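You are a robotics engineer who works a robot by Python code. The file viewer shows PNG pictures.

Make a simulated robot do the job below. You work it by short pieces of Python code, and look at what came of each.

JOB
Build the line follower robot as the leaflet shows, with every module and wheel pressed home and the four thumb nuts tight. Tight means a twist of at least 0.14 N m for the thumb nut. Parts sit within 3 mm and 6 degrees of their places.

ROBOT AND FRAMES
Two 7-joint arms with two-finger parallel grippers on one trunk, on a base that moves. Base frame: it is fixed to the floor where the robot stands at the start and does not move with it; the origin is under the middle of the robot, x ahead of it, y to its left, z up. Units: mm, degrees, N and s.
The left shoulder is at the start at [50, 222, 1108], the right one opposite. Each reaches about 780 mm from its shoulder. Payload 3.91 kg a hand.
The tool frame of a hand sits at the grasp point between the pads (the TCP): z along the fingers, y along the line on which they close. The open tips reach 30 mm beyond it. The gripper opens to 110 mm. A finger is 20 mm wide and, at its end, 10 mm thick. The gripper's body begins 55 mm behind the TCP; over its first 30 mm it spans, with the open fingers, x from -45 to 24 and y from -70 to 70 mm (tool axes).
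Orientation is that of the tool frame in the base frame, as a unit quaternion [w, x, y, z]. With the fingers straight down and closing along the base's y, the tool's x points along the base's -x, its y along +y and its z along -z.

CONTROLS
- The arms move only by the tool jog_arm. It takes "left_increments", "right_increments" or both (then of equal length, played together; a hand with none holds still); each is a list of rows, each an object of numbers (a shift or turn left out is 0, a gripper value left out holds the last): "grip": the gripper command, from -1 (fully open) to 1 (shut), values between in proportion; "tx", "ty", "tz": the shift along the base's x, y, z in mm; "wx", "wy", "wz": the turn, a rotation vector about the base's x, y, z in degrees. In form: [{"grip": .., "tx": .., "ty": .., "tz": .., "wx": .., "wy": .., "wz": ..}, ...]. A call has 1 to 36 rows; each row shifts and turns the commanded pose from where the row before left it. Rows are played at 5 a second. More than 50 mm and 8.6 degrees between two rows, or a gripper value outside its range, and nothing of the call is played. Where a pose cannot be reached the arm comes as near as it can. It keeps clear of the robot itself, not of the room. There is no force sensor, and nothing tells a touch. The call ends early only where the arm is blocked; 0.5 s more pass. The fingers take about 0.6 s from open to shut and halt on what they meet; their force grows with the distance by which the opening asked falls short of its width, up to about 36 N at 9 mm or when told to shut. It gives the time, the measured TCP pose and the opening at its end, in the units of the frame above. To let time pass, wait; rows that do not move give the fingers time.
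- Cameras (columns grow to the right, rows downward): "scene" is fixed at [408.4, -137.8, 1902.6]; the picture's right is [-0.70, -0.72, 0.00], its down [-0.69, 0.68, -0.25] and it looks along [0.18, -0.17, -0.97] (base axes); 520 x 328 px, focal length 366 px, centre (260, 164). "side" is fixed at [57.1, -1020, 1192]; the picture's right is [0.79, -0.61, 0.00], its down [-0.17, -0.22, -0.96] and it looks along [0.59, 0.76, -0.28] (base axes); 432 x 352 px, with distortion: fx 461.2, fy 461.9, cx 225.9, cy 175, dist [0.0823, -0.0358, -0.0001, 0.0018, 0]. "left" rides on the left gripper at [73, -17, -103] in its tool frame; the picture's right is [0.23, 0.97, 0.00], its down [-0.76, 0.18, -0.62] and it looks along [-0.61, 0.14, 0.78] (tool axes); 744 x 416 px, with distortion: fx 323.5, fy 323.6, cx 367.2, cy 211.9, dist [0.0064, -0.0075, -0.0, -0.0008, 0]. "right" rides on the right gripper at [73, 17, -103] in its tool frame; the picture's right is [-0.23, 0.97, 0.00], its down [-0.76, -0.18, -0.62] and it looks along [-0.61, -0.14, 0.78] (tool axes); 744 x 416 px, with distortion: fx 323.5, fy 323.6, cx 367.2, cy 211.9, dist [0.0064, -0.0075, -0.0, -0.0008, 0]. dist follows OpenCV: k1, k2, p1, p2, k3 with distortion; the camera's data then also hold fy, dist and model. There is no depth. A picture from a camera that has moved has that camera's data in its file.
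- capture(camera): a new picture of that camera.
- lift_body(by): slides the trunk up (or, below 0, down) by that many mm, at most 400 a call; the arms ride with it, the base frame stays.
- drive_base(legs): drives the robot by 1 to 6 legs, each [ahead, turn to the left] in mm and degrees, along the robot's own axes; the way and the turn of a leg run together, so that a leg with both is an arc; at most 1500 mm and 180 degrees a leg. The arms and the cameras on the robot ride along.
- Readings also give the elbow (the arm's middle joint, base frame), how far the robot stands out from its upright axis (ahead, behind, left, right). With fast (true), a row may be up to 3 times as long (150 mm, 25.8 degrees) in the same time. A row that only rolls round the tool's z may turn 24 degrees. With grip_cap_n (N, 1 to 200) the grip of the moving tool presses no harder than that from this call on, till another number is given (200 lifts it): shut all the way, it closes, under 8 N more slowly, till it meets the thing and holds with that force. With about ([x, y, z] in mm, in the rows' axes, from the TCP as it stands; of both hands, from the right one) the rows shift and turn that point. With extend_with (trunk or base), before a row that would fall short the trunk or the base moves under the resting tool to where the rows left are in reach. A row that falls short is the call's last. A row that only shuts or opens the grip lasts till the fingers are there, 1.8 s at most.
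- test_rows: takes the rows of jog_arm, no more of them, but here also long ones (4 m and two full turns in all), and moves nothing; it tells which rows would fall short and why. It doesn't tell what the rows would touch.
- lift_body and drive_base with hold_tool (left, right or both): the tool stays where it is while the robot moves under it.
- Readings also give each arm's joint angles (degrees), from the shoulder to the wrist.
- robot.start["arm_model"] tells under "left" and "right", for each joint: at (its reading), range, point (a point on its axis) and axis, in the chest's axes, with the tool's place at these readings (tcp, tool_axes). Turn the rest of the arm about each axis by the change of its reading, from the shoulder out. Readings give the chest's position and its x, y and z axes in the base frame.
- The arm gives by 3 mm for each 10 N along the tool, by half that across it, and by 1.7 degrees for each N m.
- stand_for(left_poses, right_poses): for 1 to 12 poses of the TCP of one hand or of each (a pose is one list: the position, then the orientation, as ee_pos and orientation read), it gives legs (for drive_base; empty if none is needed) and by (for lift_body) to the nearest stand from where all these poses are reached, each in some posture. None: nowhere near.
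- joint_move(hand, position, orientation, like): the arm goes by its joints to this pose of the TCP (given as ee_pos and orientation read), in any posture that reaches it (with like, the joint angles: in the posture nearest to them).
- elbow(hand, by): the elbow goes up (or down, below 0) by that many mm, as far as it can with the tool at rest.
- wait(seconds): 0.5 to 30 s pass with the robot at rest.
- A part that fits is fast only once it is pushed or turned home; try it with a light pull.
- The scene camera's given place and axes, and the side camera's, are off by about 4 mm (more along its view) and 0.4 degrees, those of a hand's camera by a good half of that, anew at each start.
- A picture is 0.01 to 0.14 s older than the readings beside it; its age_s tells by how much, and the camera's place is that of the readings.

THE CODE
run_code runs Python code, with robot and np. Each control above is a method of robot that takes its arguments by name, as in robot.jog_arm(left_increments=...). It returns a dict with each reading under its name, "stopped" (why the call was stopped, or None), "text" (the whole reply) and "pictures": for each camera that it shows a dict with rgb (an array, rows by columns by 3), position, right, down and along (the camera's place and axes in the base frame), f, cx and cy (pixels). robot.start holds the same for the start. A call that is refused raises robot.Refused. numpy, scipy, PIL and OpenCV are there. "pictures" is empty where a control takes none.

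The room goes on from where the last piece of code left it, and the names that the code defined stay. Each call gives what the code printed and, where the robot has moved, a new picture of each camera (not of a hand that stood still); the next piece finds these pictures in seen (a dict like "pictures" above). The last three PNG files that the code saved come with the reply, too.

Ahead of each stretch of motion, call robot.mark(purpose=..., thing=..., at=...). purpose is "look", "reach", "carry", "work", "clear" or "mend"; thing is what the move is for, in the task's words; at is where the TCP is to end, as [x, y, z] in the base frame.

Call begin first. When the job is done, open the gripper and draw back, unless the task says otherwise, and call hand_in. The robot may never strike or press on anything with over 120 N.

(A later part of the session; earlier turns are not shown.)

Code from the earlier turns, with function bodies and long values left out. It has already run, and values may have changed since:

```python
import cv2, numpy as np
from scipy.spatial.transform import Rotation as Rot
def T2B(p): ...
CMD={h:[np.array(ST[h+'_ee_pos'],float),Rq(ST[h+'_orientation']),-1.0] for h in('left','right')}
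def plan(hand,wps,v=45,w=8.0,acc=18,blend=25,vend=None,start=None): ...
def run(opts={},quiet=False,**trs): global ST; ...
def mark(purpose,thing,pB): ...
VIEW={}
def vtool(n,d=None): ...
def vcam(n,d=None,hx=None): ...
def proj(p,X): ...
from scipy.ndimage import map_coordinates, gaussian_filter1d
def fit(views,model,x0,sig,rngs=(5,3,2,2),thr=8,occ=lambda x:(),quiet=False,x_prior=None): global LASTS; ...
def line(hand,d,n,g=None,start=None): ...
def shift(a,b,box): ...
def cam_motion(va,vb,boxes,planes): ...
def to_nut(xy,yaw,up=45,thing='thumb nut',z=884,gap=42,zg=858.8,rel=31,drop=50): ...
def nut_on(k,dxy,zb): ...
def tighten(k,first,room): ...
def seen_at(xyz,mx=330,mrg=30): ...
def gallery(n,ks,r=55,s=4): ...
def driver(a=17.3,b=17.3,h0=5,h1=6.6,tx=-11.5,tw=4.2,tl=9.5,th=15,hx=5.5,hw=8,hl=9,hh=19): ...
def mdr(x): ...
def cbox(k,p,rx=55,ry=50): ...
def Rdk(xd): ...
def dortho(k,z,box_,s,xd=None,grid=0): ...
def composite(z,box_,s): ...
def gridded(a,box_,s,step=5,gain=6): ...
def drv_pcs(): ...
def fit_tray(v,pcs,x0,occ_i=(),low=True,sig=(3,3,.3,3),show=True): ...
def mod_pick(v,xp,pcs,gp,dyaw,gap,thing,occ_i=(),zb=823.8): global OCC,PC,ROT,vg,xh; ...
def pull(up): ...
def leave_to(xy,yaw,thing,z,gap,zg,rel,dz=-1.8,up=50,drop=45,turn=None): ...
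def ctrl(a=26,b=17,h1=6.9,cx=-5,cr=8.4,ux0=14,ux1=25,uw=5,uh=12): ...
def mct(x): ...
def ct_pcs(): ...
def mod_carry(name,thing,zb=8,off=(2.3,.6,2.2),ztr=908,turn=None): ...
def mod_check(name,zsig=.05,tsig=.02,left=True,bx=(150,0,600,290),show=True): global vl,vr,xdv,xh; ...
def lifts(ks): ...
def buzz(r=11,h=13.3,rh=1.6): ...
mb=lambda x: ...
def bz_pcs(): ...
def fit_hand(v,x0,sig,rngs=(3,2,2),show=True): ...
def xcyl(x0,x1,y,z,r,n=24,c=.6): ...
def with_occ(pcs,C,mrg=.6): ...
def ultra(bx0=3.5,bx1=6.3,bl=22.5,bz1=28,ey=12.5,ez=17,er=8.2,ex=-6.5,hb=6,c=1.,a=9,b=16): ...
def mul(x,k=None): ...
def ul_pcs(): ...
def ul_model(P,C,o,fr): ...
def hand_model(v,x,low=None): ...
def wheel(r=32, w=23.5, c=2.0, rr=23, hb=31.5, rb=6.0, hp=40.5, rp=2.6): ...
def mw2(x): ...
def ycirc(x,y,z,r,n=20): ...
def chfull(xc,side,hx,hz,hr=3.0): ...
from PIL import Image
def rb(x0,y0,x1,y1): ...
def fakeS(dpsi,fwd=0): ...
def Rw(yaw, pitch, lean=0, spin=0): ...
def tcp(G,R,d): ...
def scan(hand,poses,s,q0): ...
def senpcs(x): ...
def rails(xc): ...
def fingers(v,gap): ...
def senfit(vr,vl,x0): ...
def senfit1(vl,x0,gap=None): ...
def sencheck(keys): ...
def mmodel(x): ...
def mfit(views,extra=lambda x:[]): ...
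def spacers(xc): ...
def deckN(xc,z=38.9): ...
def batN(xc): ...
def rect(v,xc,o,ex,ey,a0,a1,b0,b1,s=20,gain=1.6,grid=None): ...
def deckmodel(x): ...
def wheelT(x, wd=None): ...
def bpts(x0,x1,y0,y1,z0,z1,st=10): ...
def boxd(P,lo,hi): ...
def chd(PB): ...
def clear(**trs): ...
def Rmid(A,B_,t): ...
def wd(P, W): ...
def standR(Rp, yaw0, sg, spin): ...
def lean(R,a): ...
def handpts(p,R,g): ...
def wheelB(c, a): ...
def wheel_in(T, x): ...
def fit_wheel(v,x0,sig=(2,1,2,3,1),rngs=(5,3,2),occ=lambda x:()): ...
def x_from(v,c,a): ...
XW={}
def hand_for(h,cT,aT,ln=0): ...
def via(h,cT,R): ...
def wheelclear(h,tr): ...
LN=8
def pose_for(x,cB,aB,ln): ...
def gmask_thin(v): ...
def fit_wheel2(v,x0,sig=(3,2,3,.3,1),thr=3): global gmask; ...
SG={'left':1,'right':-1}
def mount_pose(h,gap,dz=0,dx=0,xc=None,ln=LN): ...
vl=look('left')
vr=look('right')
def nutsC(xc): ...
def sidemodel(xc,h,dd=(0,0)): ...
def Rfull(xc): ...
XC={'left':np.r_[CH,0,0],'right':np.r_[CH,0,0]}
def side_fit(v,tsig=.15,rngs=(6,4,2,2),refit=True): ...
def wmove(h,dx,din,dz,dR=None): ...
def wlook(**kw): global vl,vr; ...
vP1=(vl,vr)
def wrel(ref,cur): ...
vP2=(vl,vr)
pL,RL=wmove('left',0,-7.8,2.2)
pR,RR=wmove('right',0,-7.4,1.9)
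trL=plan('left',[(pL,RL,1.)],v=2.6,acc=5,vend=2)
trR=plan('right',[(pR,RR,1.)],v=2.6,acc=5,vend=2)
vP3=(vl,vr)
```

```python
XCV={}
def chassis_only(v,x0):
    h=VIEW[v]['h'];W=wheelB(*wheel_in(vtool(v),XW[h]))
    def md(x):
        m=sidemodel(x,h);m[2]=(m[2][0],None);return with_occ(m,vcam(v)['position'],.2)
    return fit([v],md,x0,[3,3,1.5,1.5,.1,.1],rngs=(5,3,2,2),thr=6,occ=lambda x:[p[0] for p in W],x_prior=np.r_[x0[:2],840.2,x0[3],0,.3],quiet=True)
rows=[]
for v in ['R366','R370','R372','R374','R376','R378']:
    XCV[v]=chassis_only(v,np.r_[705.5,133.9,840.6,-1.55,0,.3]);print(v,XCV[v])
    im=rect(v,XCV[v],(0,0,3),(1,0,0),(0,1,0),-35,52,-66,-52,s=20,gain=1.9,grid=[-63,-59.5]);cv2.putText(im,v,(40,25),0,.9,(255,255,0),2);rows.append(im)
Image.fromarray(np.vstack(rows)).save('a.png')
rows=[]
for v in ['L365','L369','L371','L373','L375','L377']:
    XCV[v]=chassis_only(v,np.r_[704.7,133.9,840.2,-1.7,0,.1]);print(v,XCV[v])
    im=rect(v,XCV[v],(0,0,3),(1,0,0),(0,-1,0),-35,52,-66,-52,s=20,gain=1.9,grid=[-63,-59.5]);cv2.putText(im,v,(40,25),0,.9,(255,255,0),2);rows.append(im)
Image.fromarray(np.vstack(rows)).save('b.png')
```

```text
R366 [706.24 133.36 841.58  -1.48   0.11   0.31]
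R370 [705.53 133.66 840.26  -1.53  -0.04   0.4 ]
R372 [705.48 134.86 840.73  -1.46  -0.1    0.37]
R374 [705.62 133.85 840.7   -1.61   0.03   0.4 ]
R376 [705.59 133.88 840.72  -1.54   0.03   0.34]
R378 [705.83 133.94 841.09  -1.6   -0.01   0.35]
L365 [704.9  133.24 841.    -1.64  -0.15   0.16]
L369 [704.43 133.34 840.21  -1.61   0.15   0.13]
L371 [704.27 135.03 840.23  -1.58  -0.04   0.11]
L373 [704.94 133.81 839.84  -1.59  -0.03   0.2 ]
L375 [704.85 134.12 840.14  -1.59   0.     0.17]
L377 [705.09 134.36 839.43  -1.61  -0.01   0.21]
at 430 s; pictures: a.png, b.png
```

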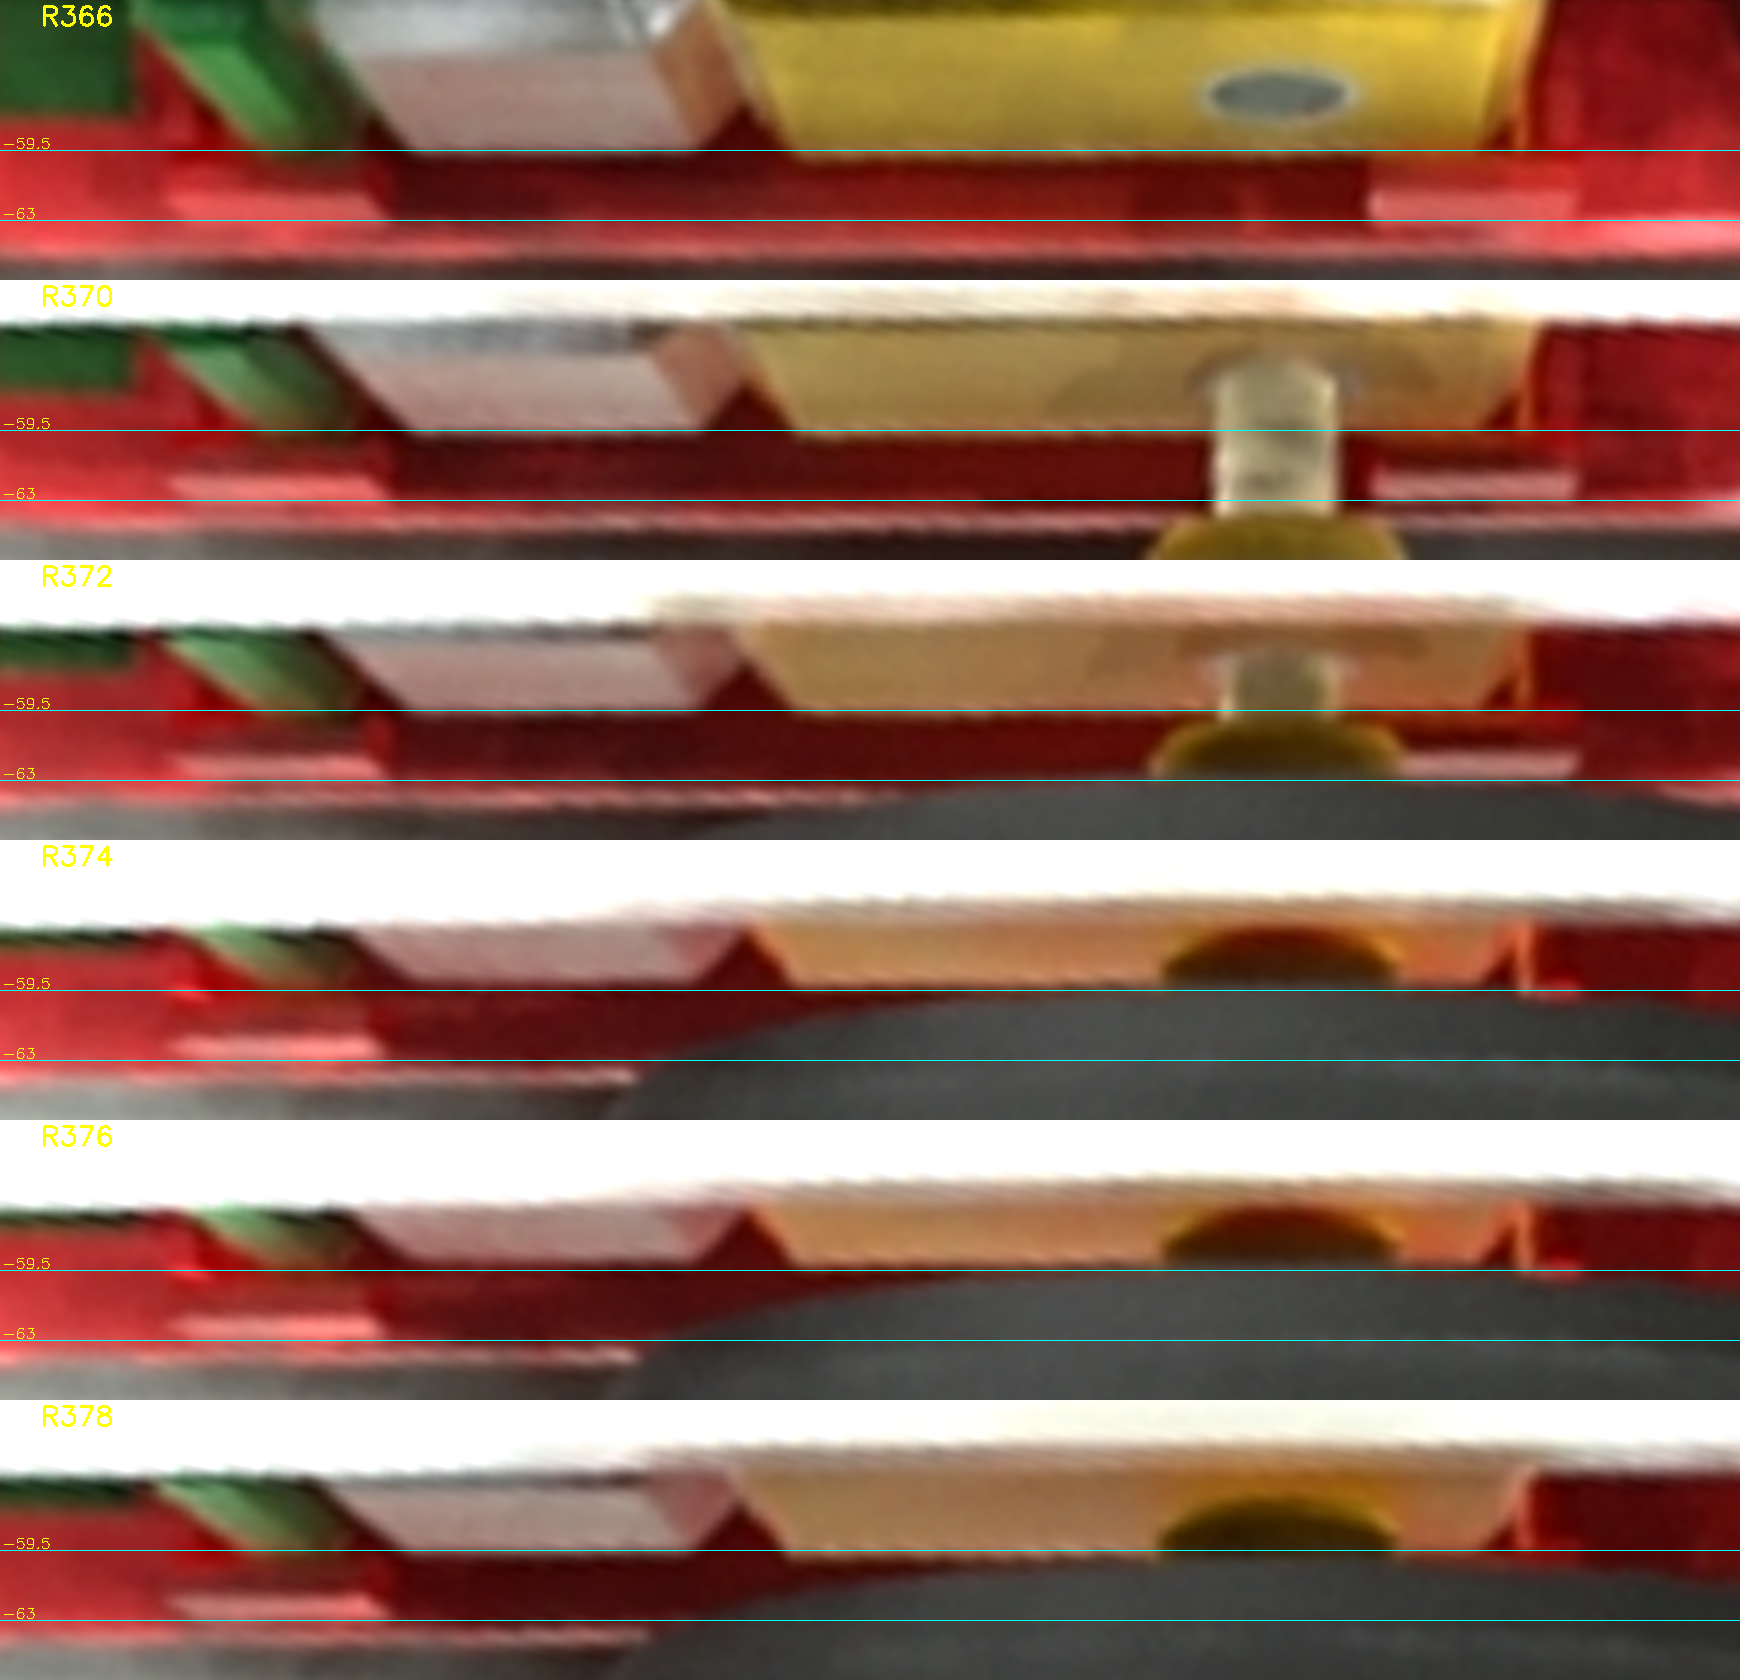

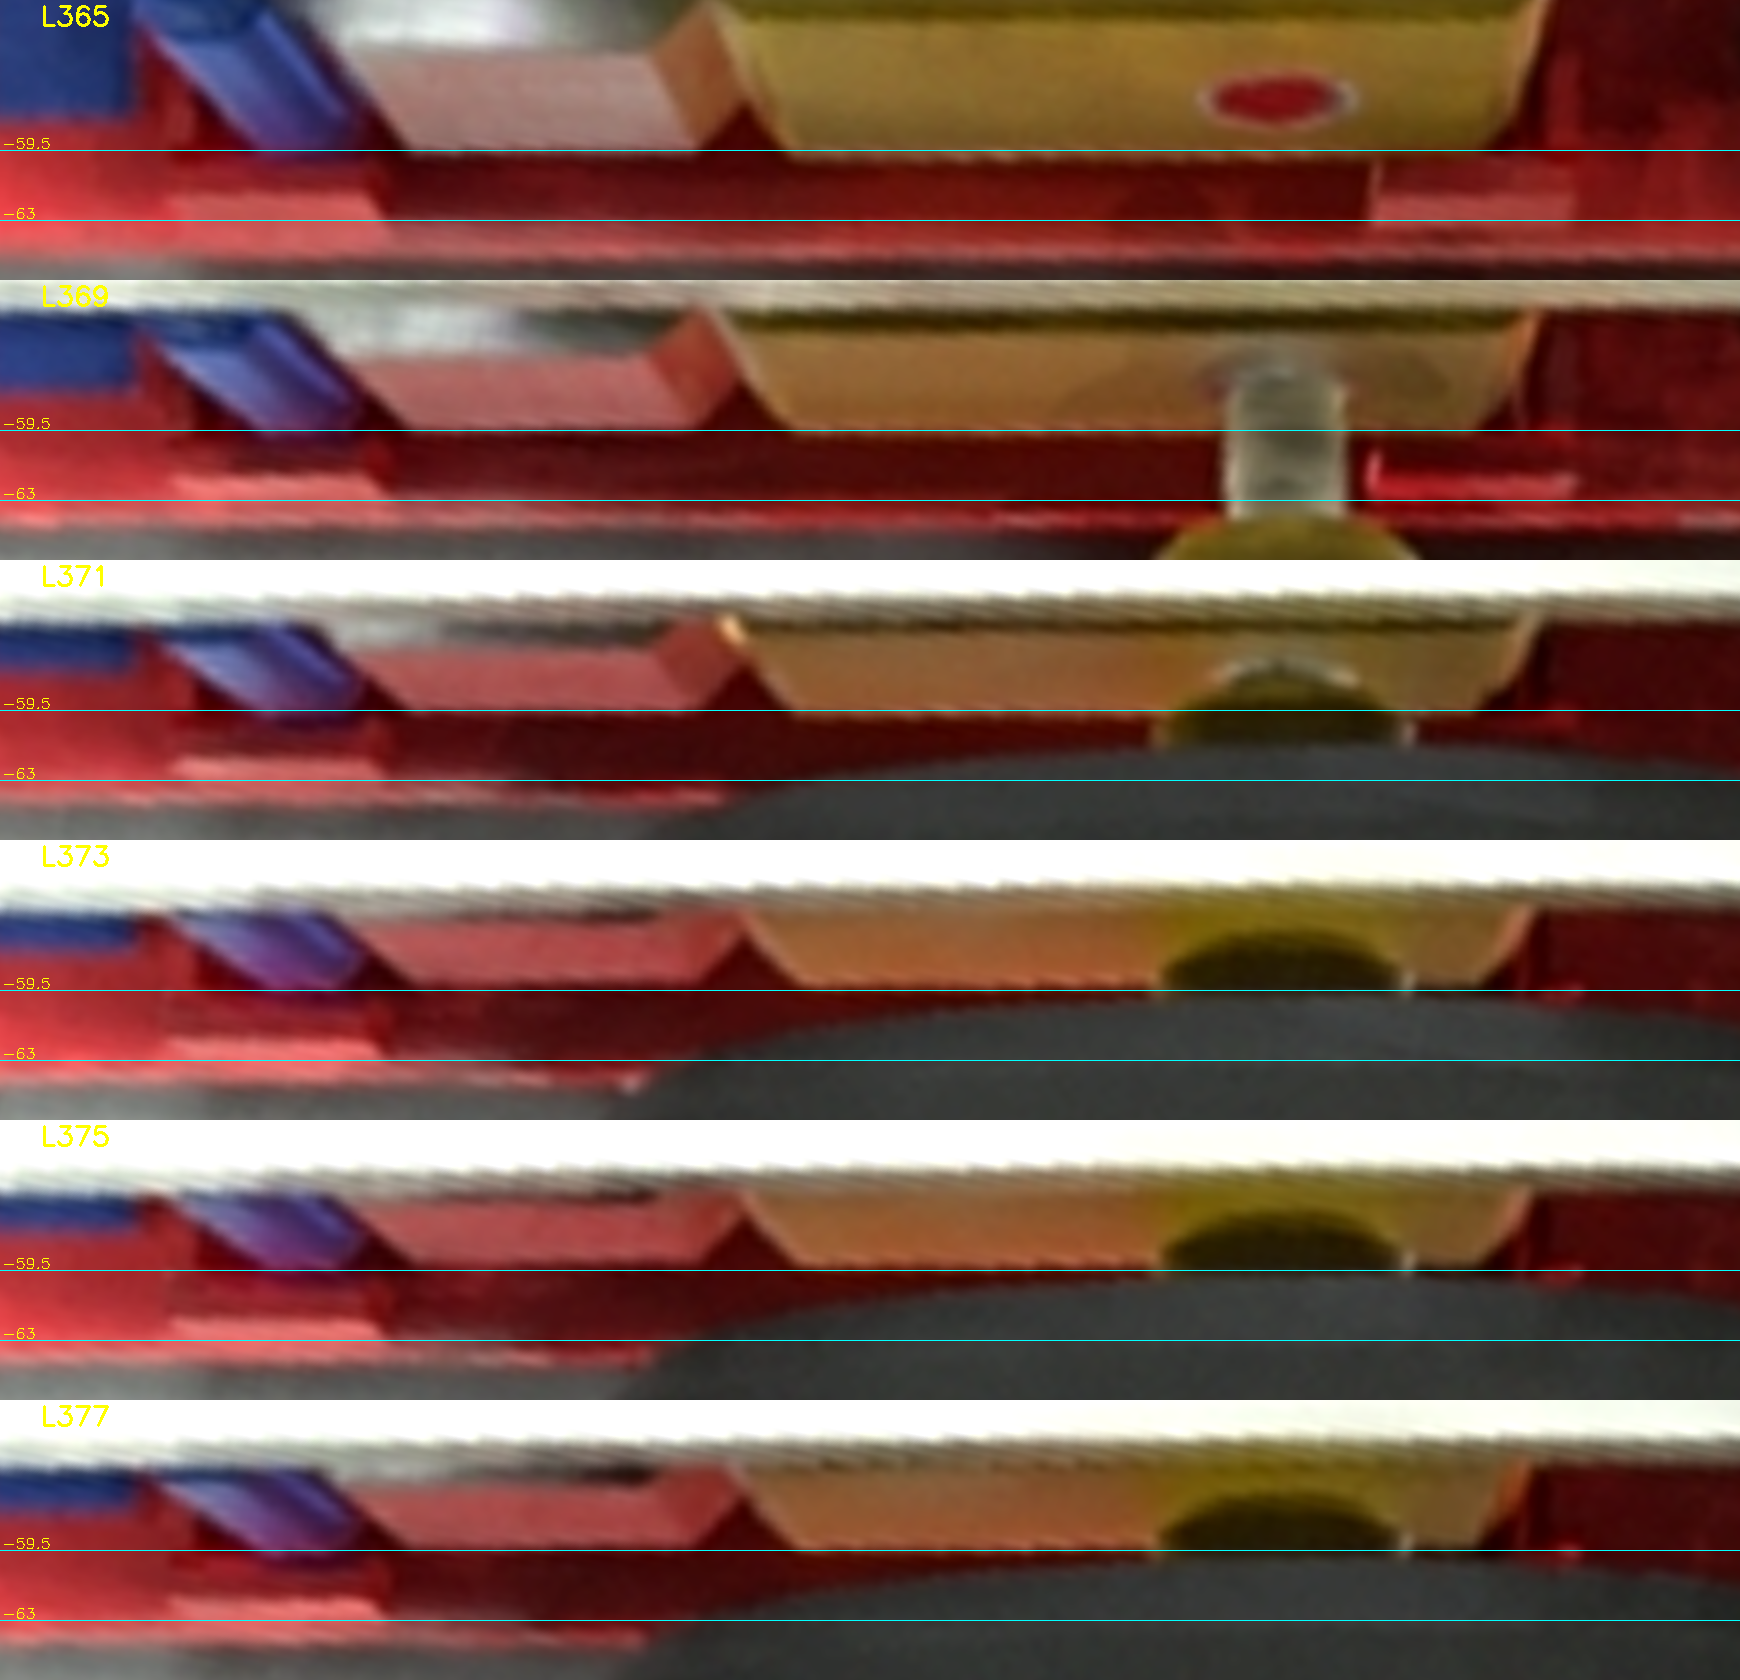

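```python
pL,RL=wmove('left',0,-.7,3.6);pR,RR=wmove('right',0,-.5,2.3)
trL=line('left',pL-CMD['left'][0],2);trR=line('right',pR-CMD['right'][0],2)
mark('work','wheels',pR);run(left=trL,right=trR)
o=wlook(refit=False,tsig=.5);wrel(vP3,(vl,vr));vP4=(vl,vr)
```

```text
left T [733.75 227.66 872.1 ] read-cmd [-0.21  1.15 -0.89] rot [-0.1  -0.22 -0.14] gap 63.4 q [85.0, 29.4, -100.1, 48.0, 130.3, -66.4, 88.2]
right T [729.46  37.13 872.2 ] read-cmd [-0.24  1.05 -0.18] rot [-0.09  0.07  0.13] gap 63.2 q [71.3, 19.3, -73.5, 64.8, 88.6, -61.4, 131.6]
fit [704.27 132.44 840.18  -1.76  -0.03   0.16] {'L379': (269, 0.27)}
left tip-hole x -0.14 gap -8.18 z 3.32 axle yaw 0.03 pitch 0.08 centre z 854.53 off [-0.64  1.   -1.66]
fit [705.82 133.24 841.15  -1.72  -0.11   0.33] {'R380': (295, 0.16)}
right tip-hole x 0.39 gap -8.37 z 1.39 axle yaw 0.14 pitch -0.20 centre z 853.82 off [-0.17  0.55 -1.2 ]
left {'tyre': [-0.14, -0.06], 'hub': [1.37, 0.07], 'plateF': [-3.24, -0.44], 'plateR': [1.36, -0.83], 'nutR': [2.02, 0.45], 'nutF': [-5.09, 0.59], 'cap': [-0.07, -0.18]}
right {'tyre': [-0.02, 0.03], 'hub': [0.1, 0.11], 'plateF': [0.22, 0.07], 'plateR': [0.23, 0.49], 'nutR': [-1.43, 1.04], 'nutF': [-0.27, 0.43], 'cap': [0.37, 0.18]}
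at 431 s; pictures: scene, side, a.png, b.png
```

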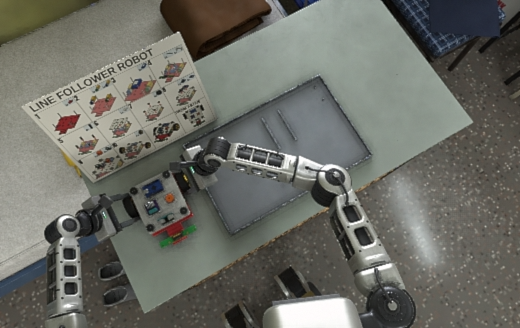

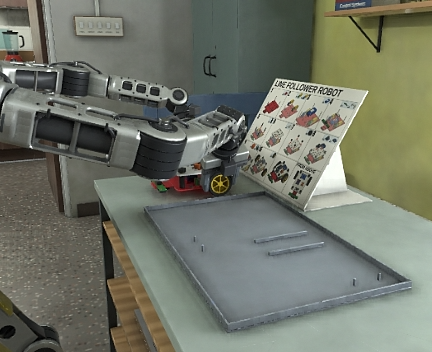

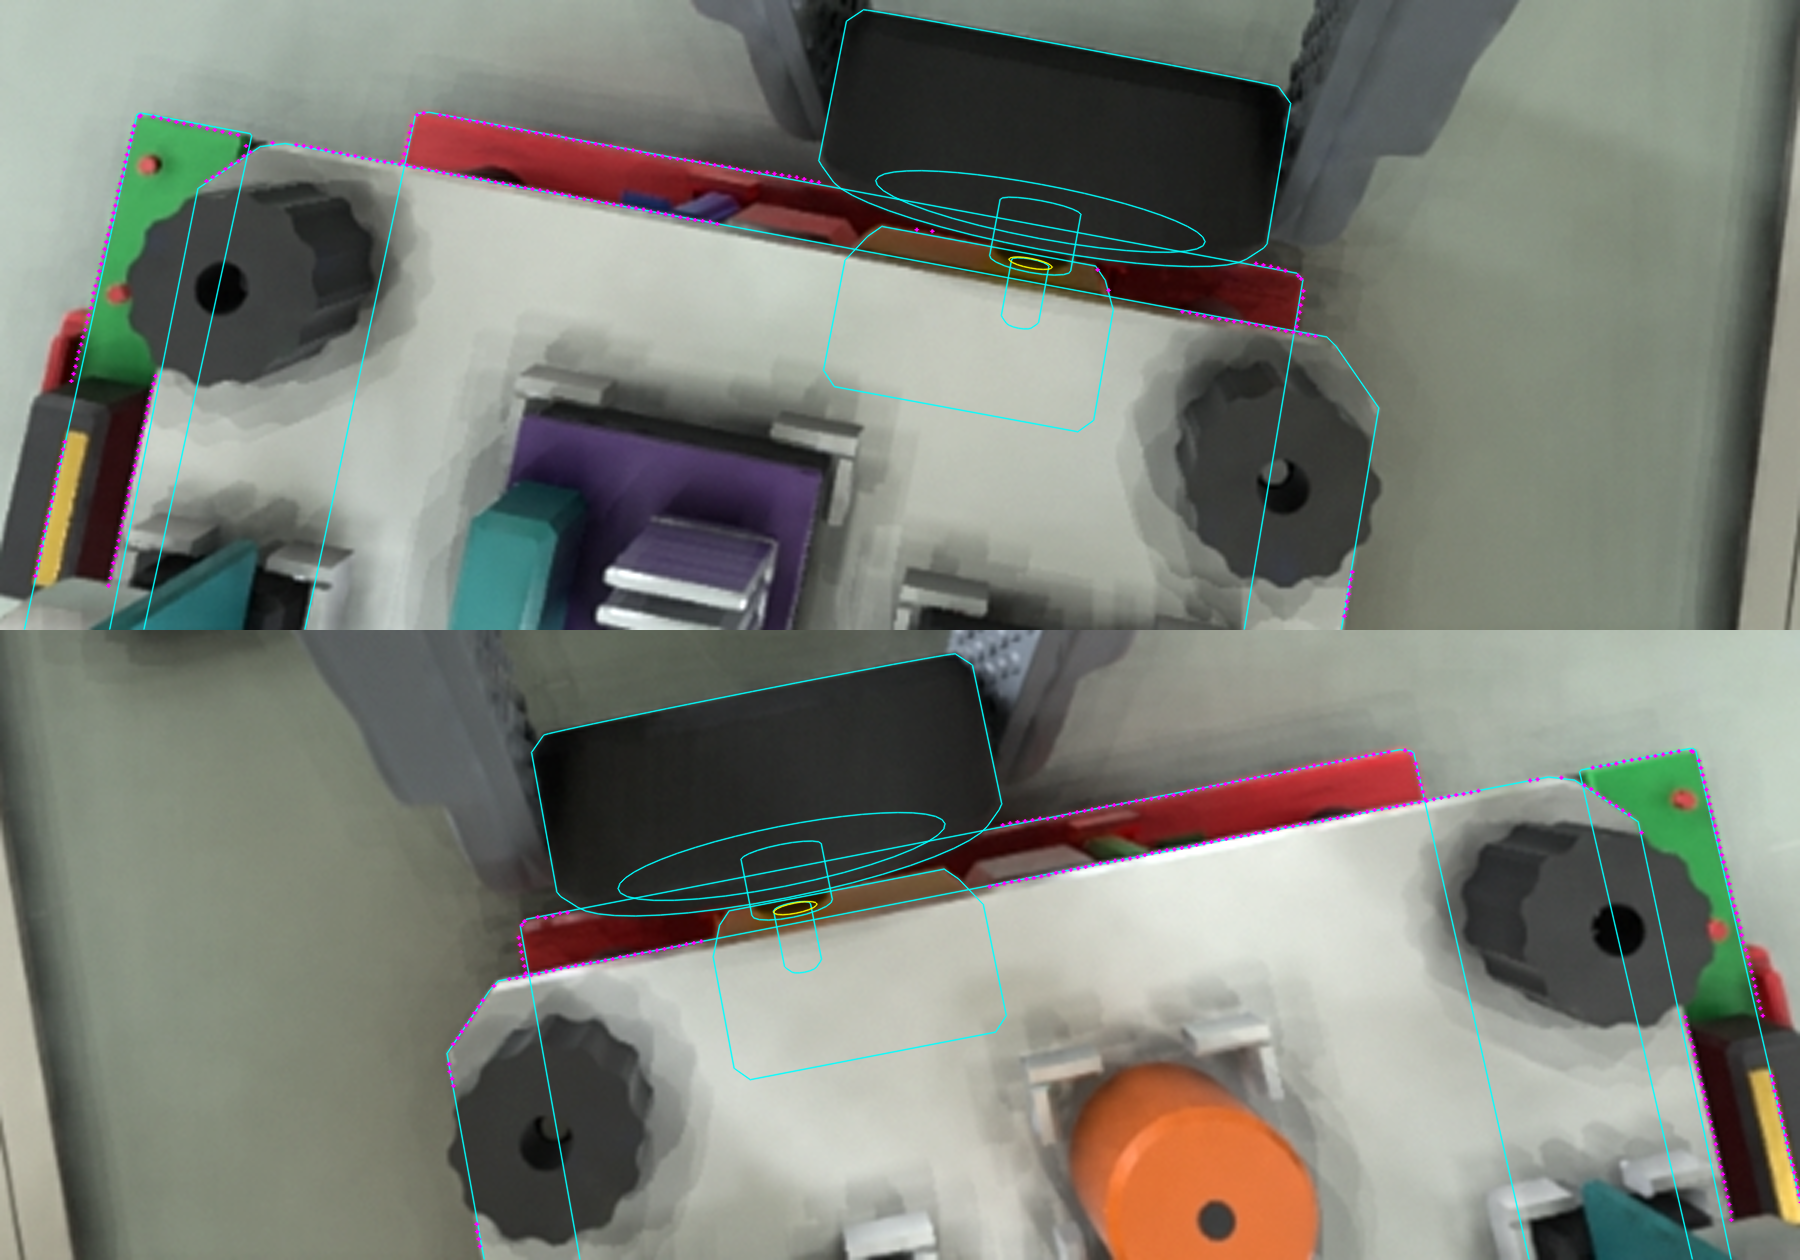

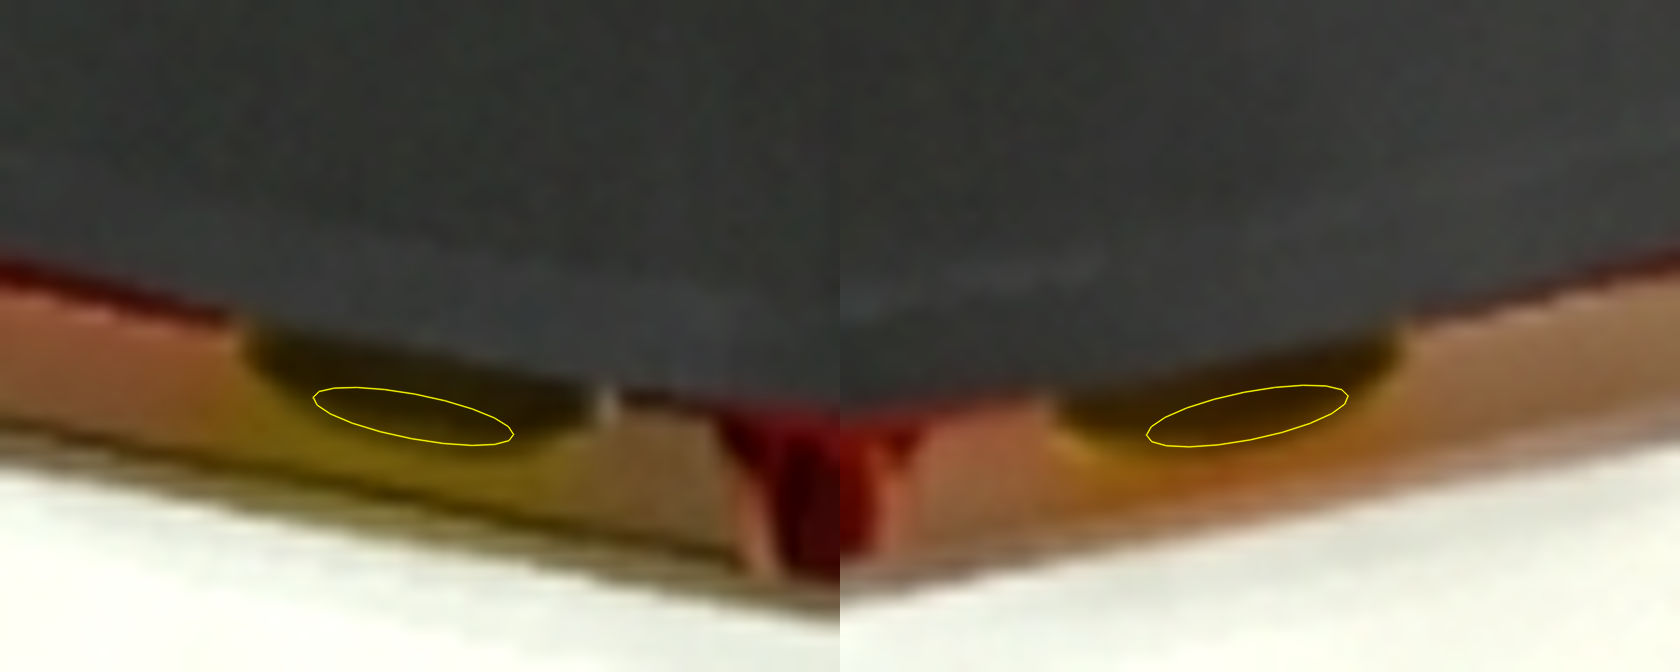

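```python
XCV['R380']=XC['right'].copy();XCV['L379']=XC['left'].copy()
from scipy.ndimage import gaussian_filter
def edges_along(v,P0,P1,chan,rng=2.5):
    """sub-pixel position (in px along P0->P1, base frame) of the strongest edge"""
    c=vcam(v);a,b=proj(c,P0),proj(c,P1);n=int(np.linalg.norm(b-a)*4);t=np.linspace(0,1,n);q=a+t[:,None]*(b-a);im=VIEW[v]['rgb'].astype(float)
    pr=map_coordinates(chan(im),[q[:,1],q[:,0]],order=1);g=np.abs(gaussian_filter1d(pr,2.5,order=1));i=g.argmax();lo,hi=max(i-6,0),i+7;w=np.clip(g[lo:hi]-g[i]*.5,0,None)
    return (w*t[lo:hi]).sum()/w.sum()
def motor_edges(v,frame):
    h=VIEW[v]['h'];sg=SG[h];G=lambda im:im[...,1]
    if frame=='C': f=lambda p:T2B(XCV[v][:3])+Rfull(XCV[v])@np.array(p,float)
    else:
        c,a=wheel_in(vtool(v),XW[h]);P,R=vtool(v);y=-a*sg;R0=Rot.from_rotvec(y*LN,degrees=True).as_matrix();x=R0@(R[:,1]*-sg);x-=y*(x@y);x/=np.linalg.norm(x);Rw_=np.c_[x,y,np.cross(x,y)]
        f=lambda p:c+Rw_@(np.array(p,float)-[28.7,sg*79.6,11.7])
    out=[]
    for x in(-9,-5,8,12):   # lower edge of can / gearbox, sideways
        out.append(57+5*edges_along(v,f((x,sg*57,3)),f((x,sg*62,3)),G))
    yb=np.mean(out[:2])-1.0
    xf=-19+8*edges_along(v,f((-19,sg*yb,3)),f((-11,sg*yb,3)),G)
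    yb=np.mean(out[2:])-1.0
    xr=36+7*edges_along(v,f((36,sg*yb,3)),f((43,sg*yb,3)),G);xg=1+6*edges_along(v,f((1.8,sg*yb,3)),f((7,sg*yb,3)),G)
    return np.round([np.mean(out[:2]),np.mean(out[2:]),xf,xg,xr,xr-xf],2)
for vs_ in(['R370','R372','R374','R376','R378','R380'],['L369','L371','L373','L375','L377','L379']):
    for v in vs_: print(v,'chassis',motor_edges(v,'C'),'wheel',motor_edges(v,'W'))
rows=[]
for v,sy in(('R376',1),('R378',1),('R380',1),('L375',-1),('L377',-1),('L379',-1)):
    im=rect(v,XCV[v],(0,0,3),(1,0,0),(0,sy,0),-35,52,-66,-52,s=20,gain=1.9,grid=[-63,-59.5]);cv2.putText(im,v,(40,25),0,.9,(255,255,0),2);rows.append(im)
Image.fromarray(np.vstack(rows)).save('a.png')
```

```text
R370 chassis [ 59.67  59.8  -15.32   3.78  39.45  54.77] wheel [ 57.39  58.71 -17.9    4.81  38.39  56.29]
R372 chassis [ 59.57  59.78 -15.54   3.6   39.39  54.93] wheel [ 59.87  59.93 -16.5    4.03  36.45  52.95]
R374 chassis [ 59.09  59.27 -15.6    3.63  39.61  55.2 ] wheel [ 59.    59.21 -15.91   3.35  39.46  55.37]
R376 chassis [ 59.05  59.23 -15.71   3.63  41.76  57.47] wheel [ 59.    59.21 -16.06   3.31  39.44  55.5 ]
R378 chassis [ 59.64  59.79 -15.88   3.26  39.61  55.49] wheel [ 58.95  59.14 -15.82   3.29  39.54  55.36]
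R380 chassis [ 59.66  59.78 -15.58   3.73  39.94  55.52] wheel [ 58.95  59.12 -15.85   3.32  39.42  55.27]
L369 chassis [ 59.49  59.71 -15.52   3.07  39.37  54.9 ] wheel [ 57.95  59.68 -18.16   4.38  42.56  60.72]
L371 chassis [ 59.57  59.85 -15.62   3.28  39.29  54.9 ] wheel [ 58.01  58.38 -15.69   3.17  39.07  54.76]
L373 chassis [ 59.11  59.33 -15.6    3.39  39.86  55.47] wheel [ 59.22  59.45 -15.67   3.3   39.64  55.32]
L375 chassis [ 59.11  59.35 -15.58   3.45  39.8   55.38] wheel [ 59.2   59.47 -15.68   3.35  39.55  55.23]
L377 chassis [ 59.33  59.55 -15.86   3.32  39.23  55.09] wheel [ 59.16  59.45 -15.72   3.41  39.2   54.92]
L379 chassis [ 59.52  59.76 -16.32   2.65  39.47  55.79] wheel [ 59.14  59.45 -15.59   3.21  39.28  54.88]
at 431 s; pictures: a.png
```

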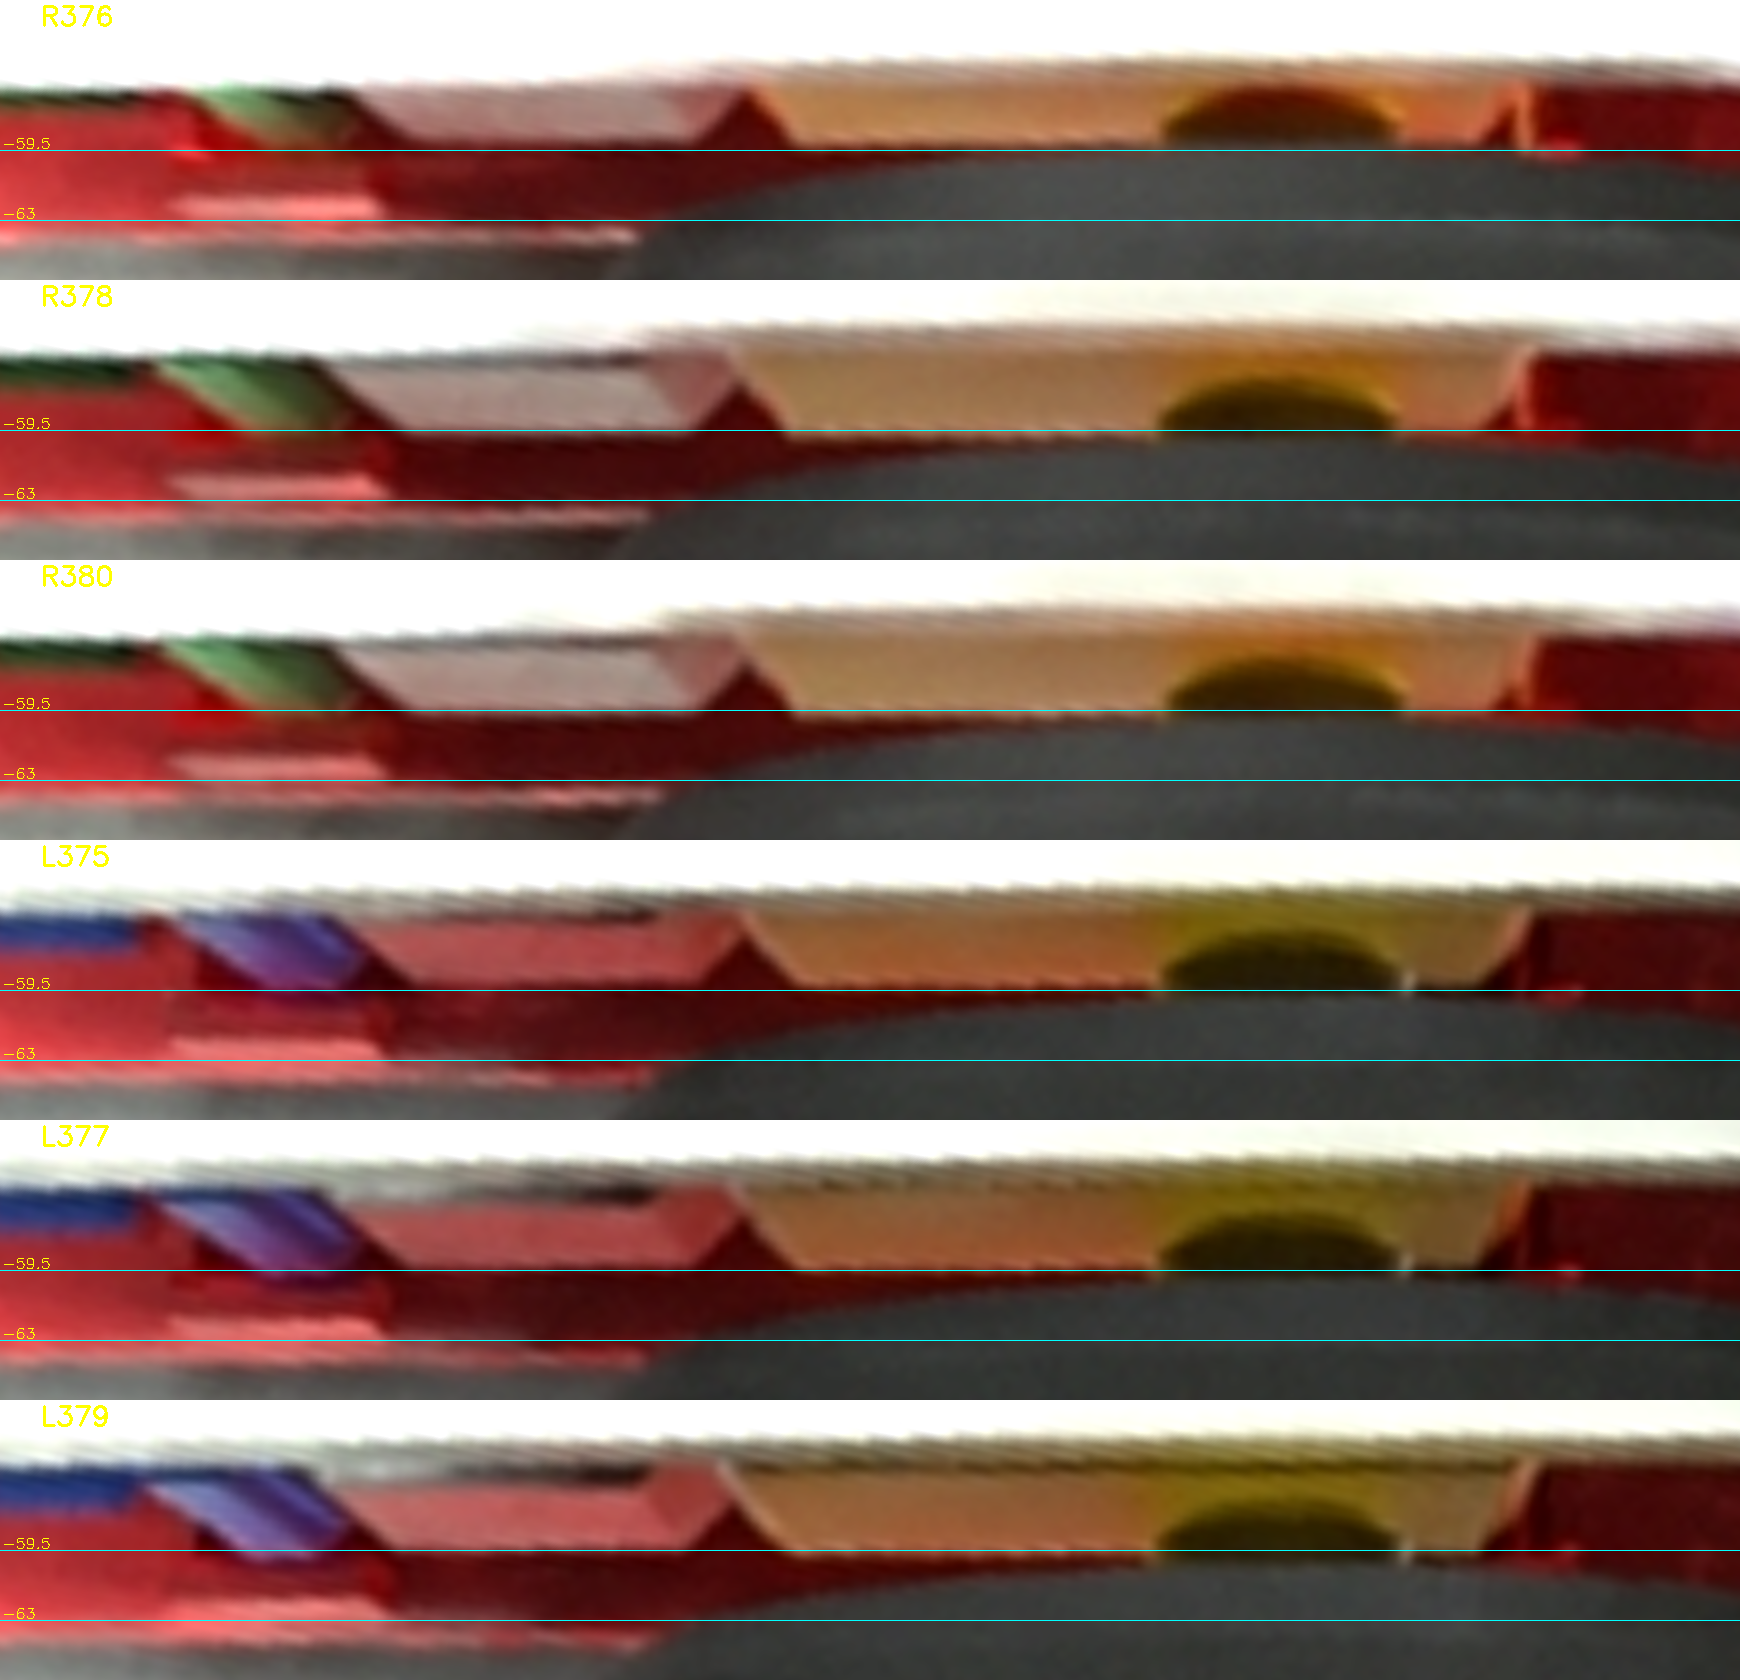

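```python
pL,RL=wmove('left',.2,1.6,1.5);pR,RR=wmove('right',-.3,1.0,3.0)
trL=line('left',pL-CMD['left'][0],2);trR=line('right',pR-CMD['right'][0],2)
mark('mend','motors',pR);run(left=trL,right=trR)
def wstate(tsig=.3):
    o=wlook(refit=False,tsig=tsig)
    for v in(vl,vr):
        XCV[v]=XC[VIEW[v]['h']].copy();print(v,'chassis',motor_edges(v,'C'),'wheel',motor_edges(v,'W'))
    return o
o=wstate();wrel(vP4,(vl,vr));vP5=(vl,vr)
```

```text
left T [734.51 226.72 874.3 ] read-cmd [ 0.39  1.82 -0.19] rot [-0.15 -0.27 -0.03] gap 63.4 q [85.2, 29.5, -100.1, 48.3, 130.1, -66.4, 88.5]
right T [729.21  37.28 874.6 ] read-cmd [-0.21  0.18 -0.78] rot [-0.16 -0.14 -0.02] gap 63.2 q [71.6, 19.4, -73.3, 64.9, 88.5, -61.7, 131.9]
fit [705.34 132.87 840.47  -1.63  -0.22   0.17] {'L381': (252, 0.23)}
left tip-hole x -0.39 gap -8.88 z 5.58 axle yaw -0.07 pitch -0.08 centre z 856.89 off [-0.13  2.48 -0.81]
fit [705.49 133.15 840.57  -1.74  -0.11   0.3 ] {'R382': (275, 0.15)}
right tip-hole x 0.70 gap -8.14 z 5.23 axle yaw 0.08 pitch -0.30 centre z 857.15 off [-0.01 -0.74 -0.84]
L381 chassis [ 58.51  58.68 -17.18   2.18  39.4   56.58] wheel [ 59.19  59.47 -15.64   3.36  39.26  54.9 ]
R382 chassis [ 59.05  59.26 -16.07   3.54  41.14  57.21] wheel [ 58.97  59.17 -15.67   3.34  40.03  55.7 ]
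left {'tyre': [-0.11, -0.03], 'hub': [-0.62, 2.63], 'plateF': [-4.37, 2.23], 'plateR': [0.36, 3.5], 'nutR': [0.31, 5.66], 'nutF': [-6.08, 3.51], 'cap': [-4.66, 2.57]}
right {'tyre': [-0.33, 0.03], 'hub': [0.3, 0.5], 'plateF': [5.37, 1.05], 'plateR': [-3.16, 2.51], 'nutR': [-3.3, 5.06], 'nutF': [7.86, 2.53], 'cap': [2.71, 1.43]}
at 432 s; pictures: scene, right, side, a.png, b.png
```

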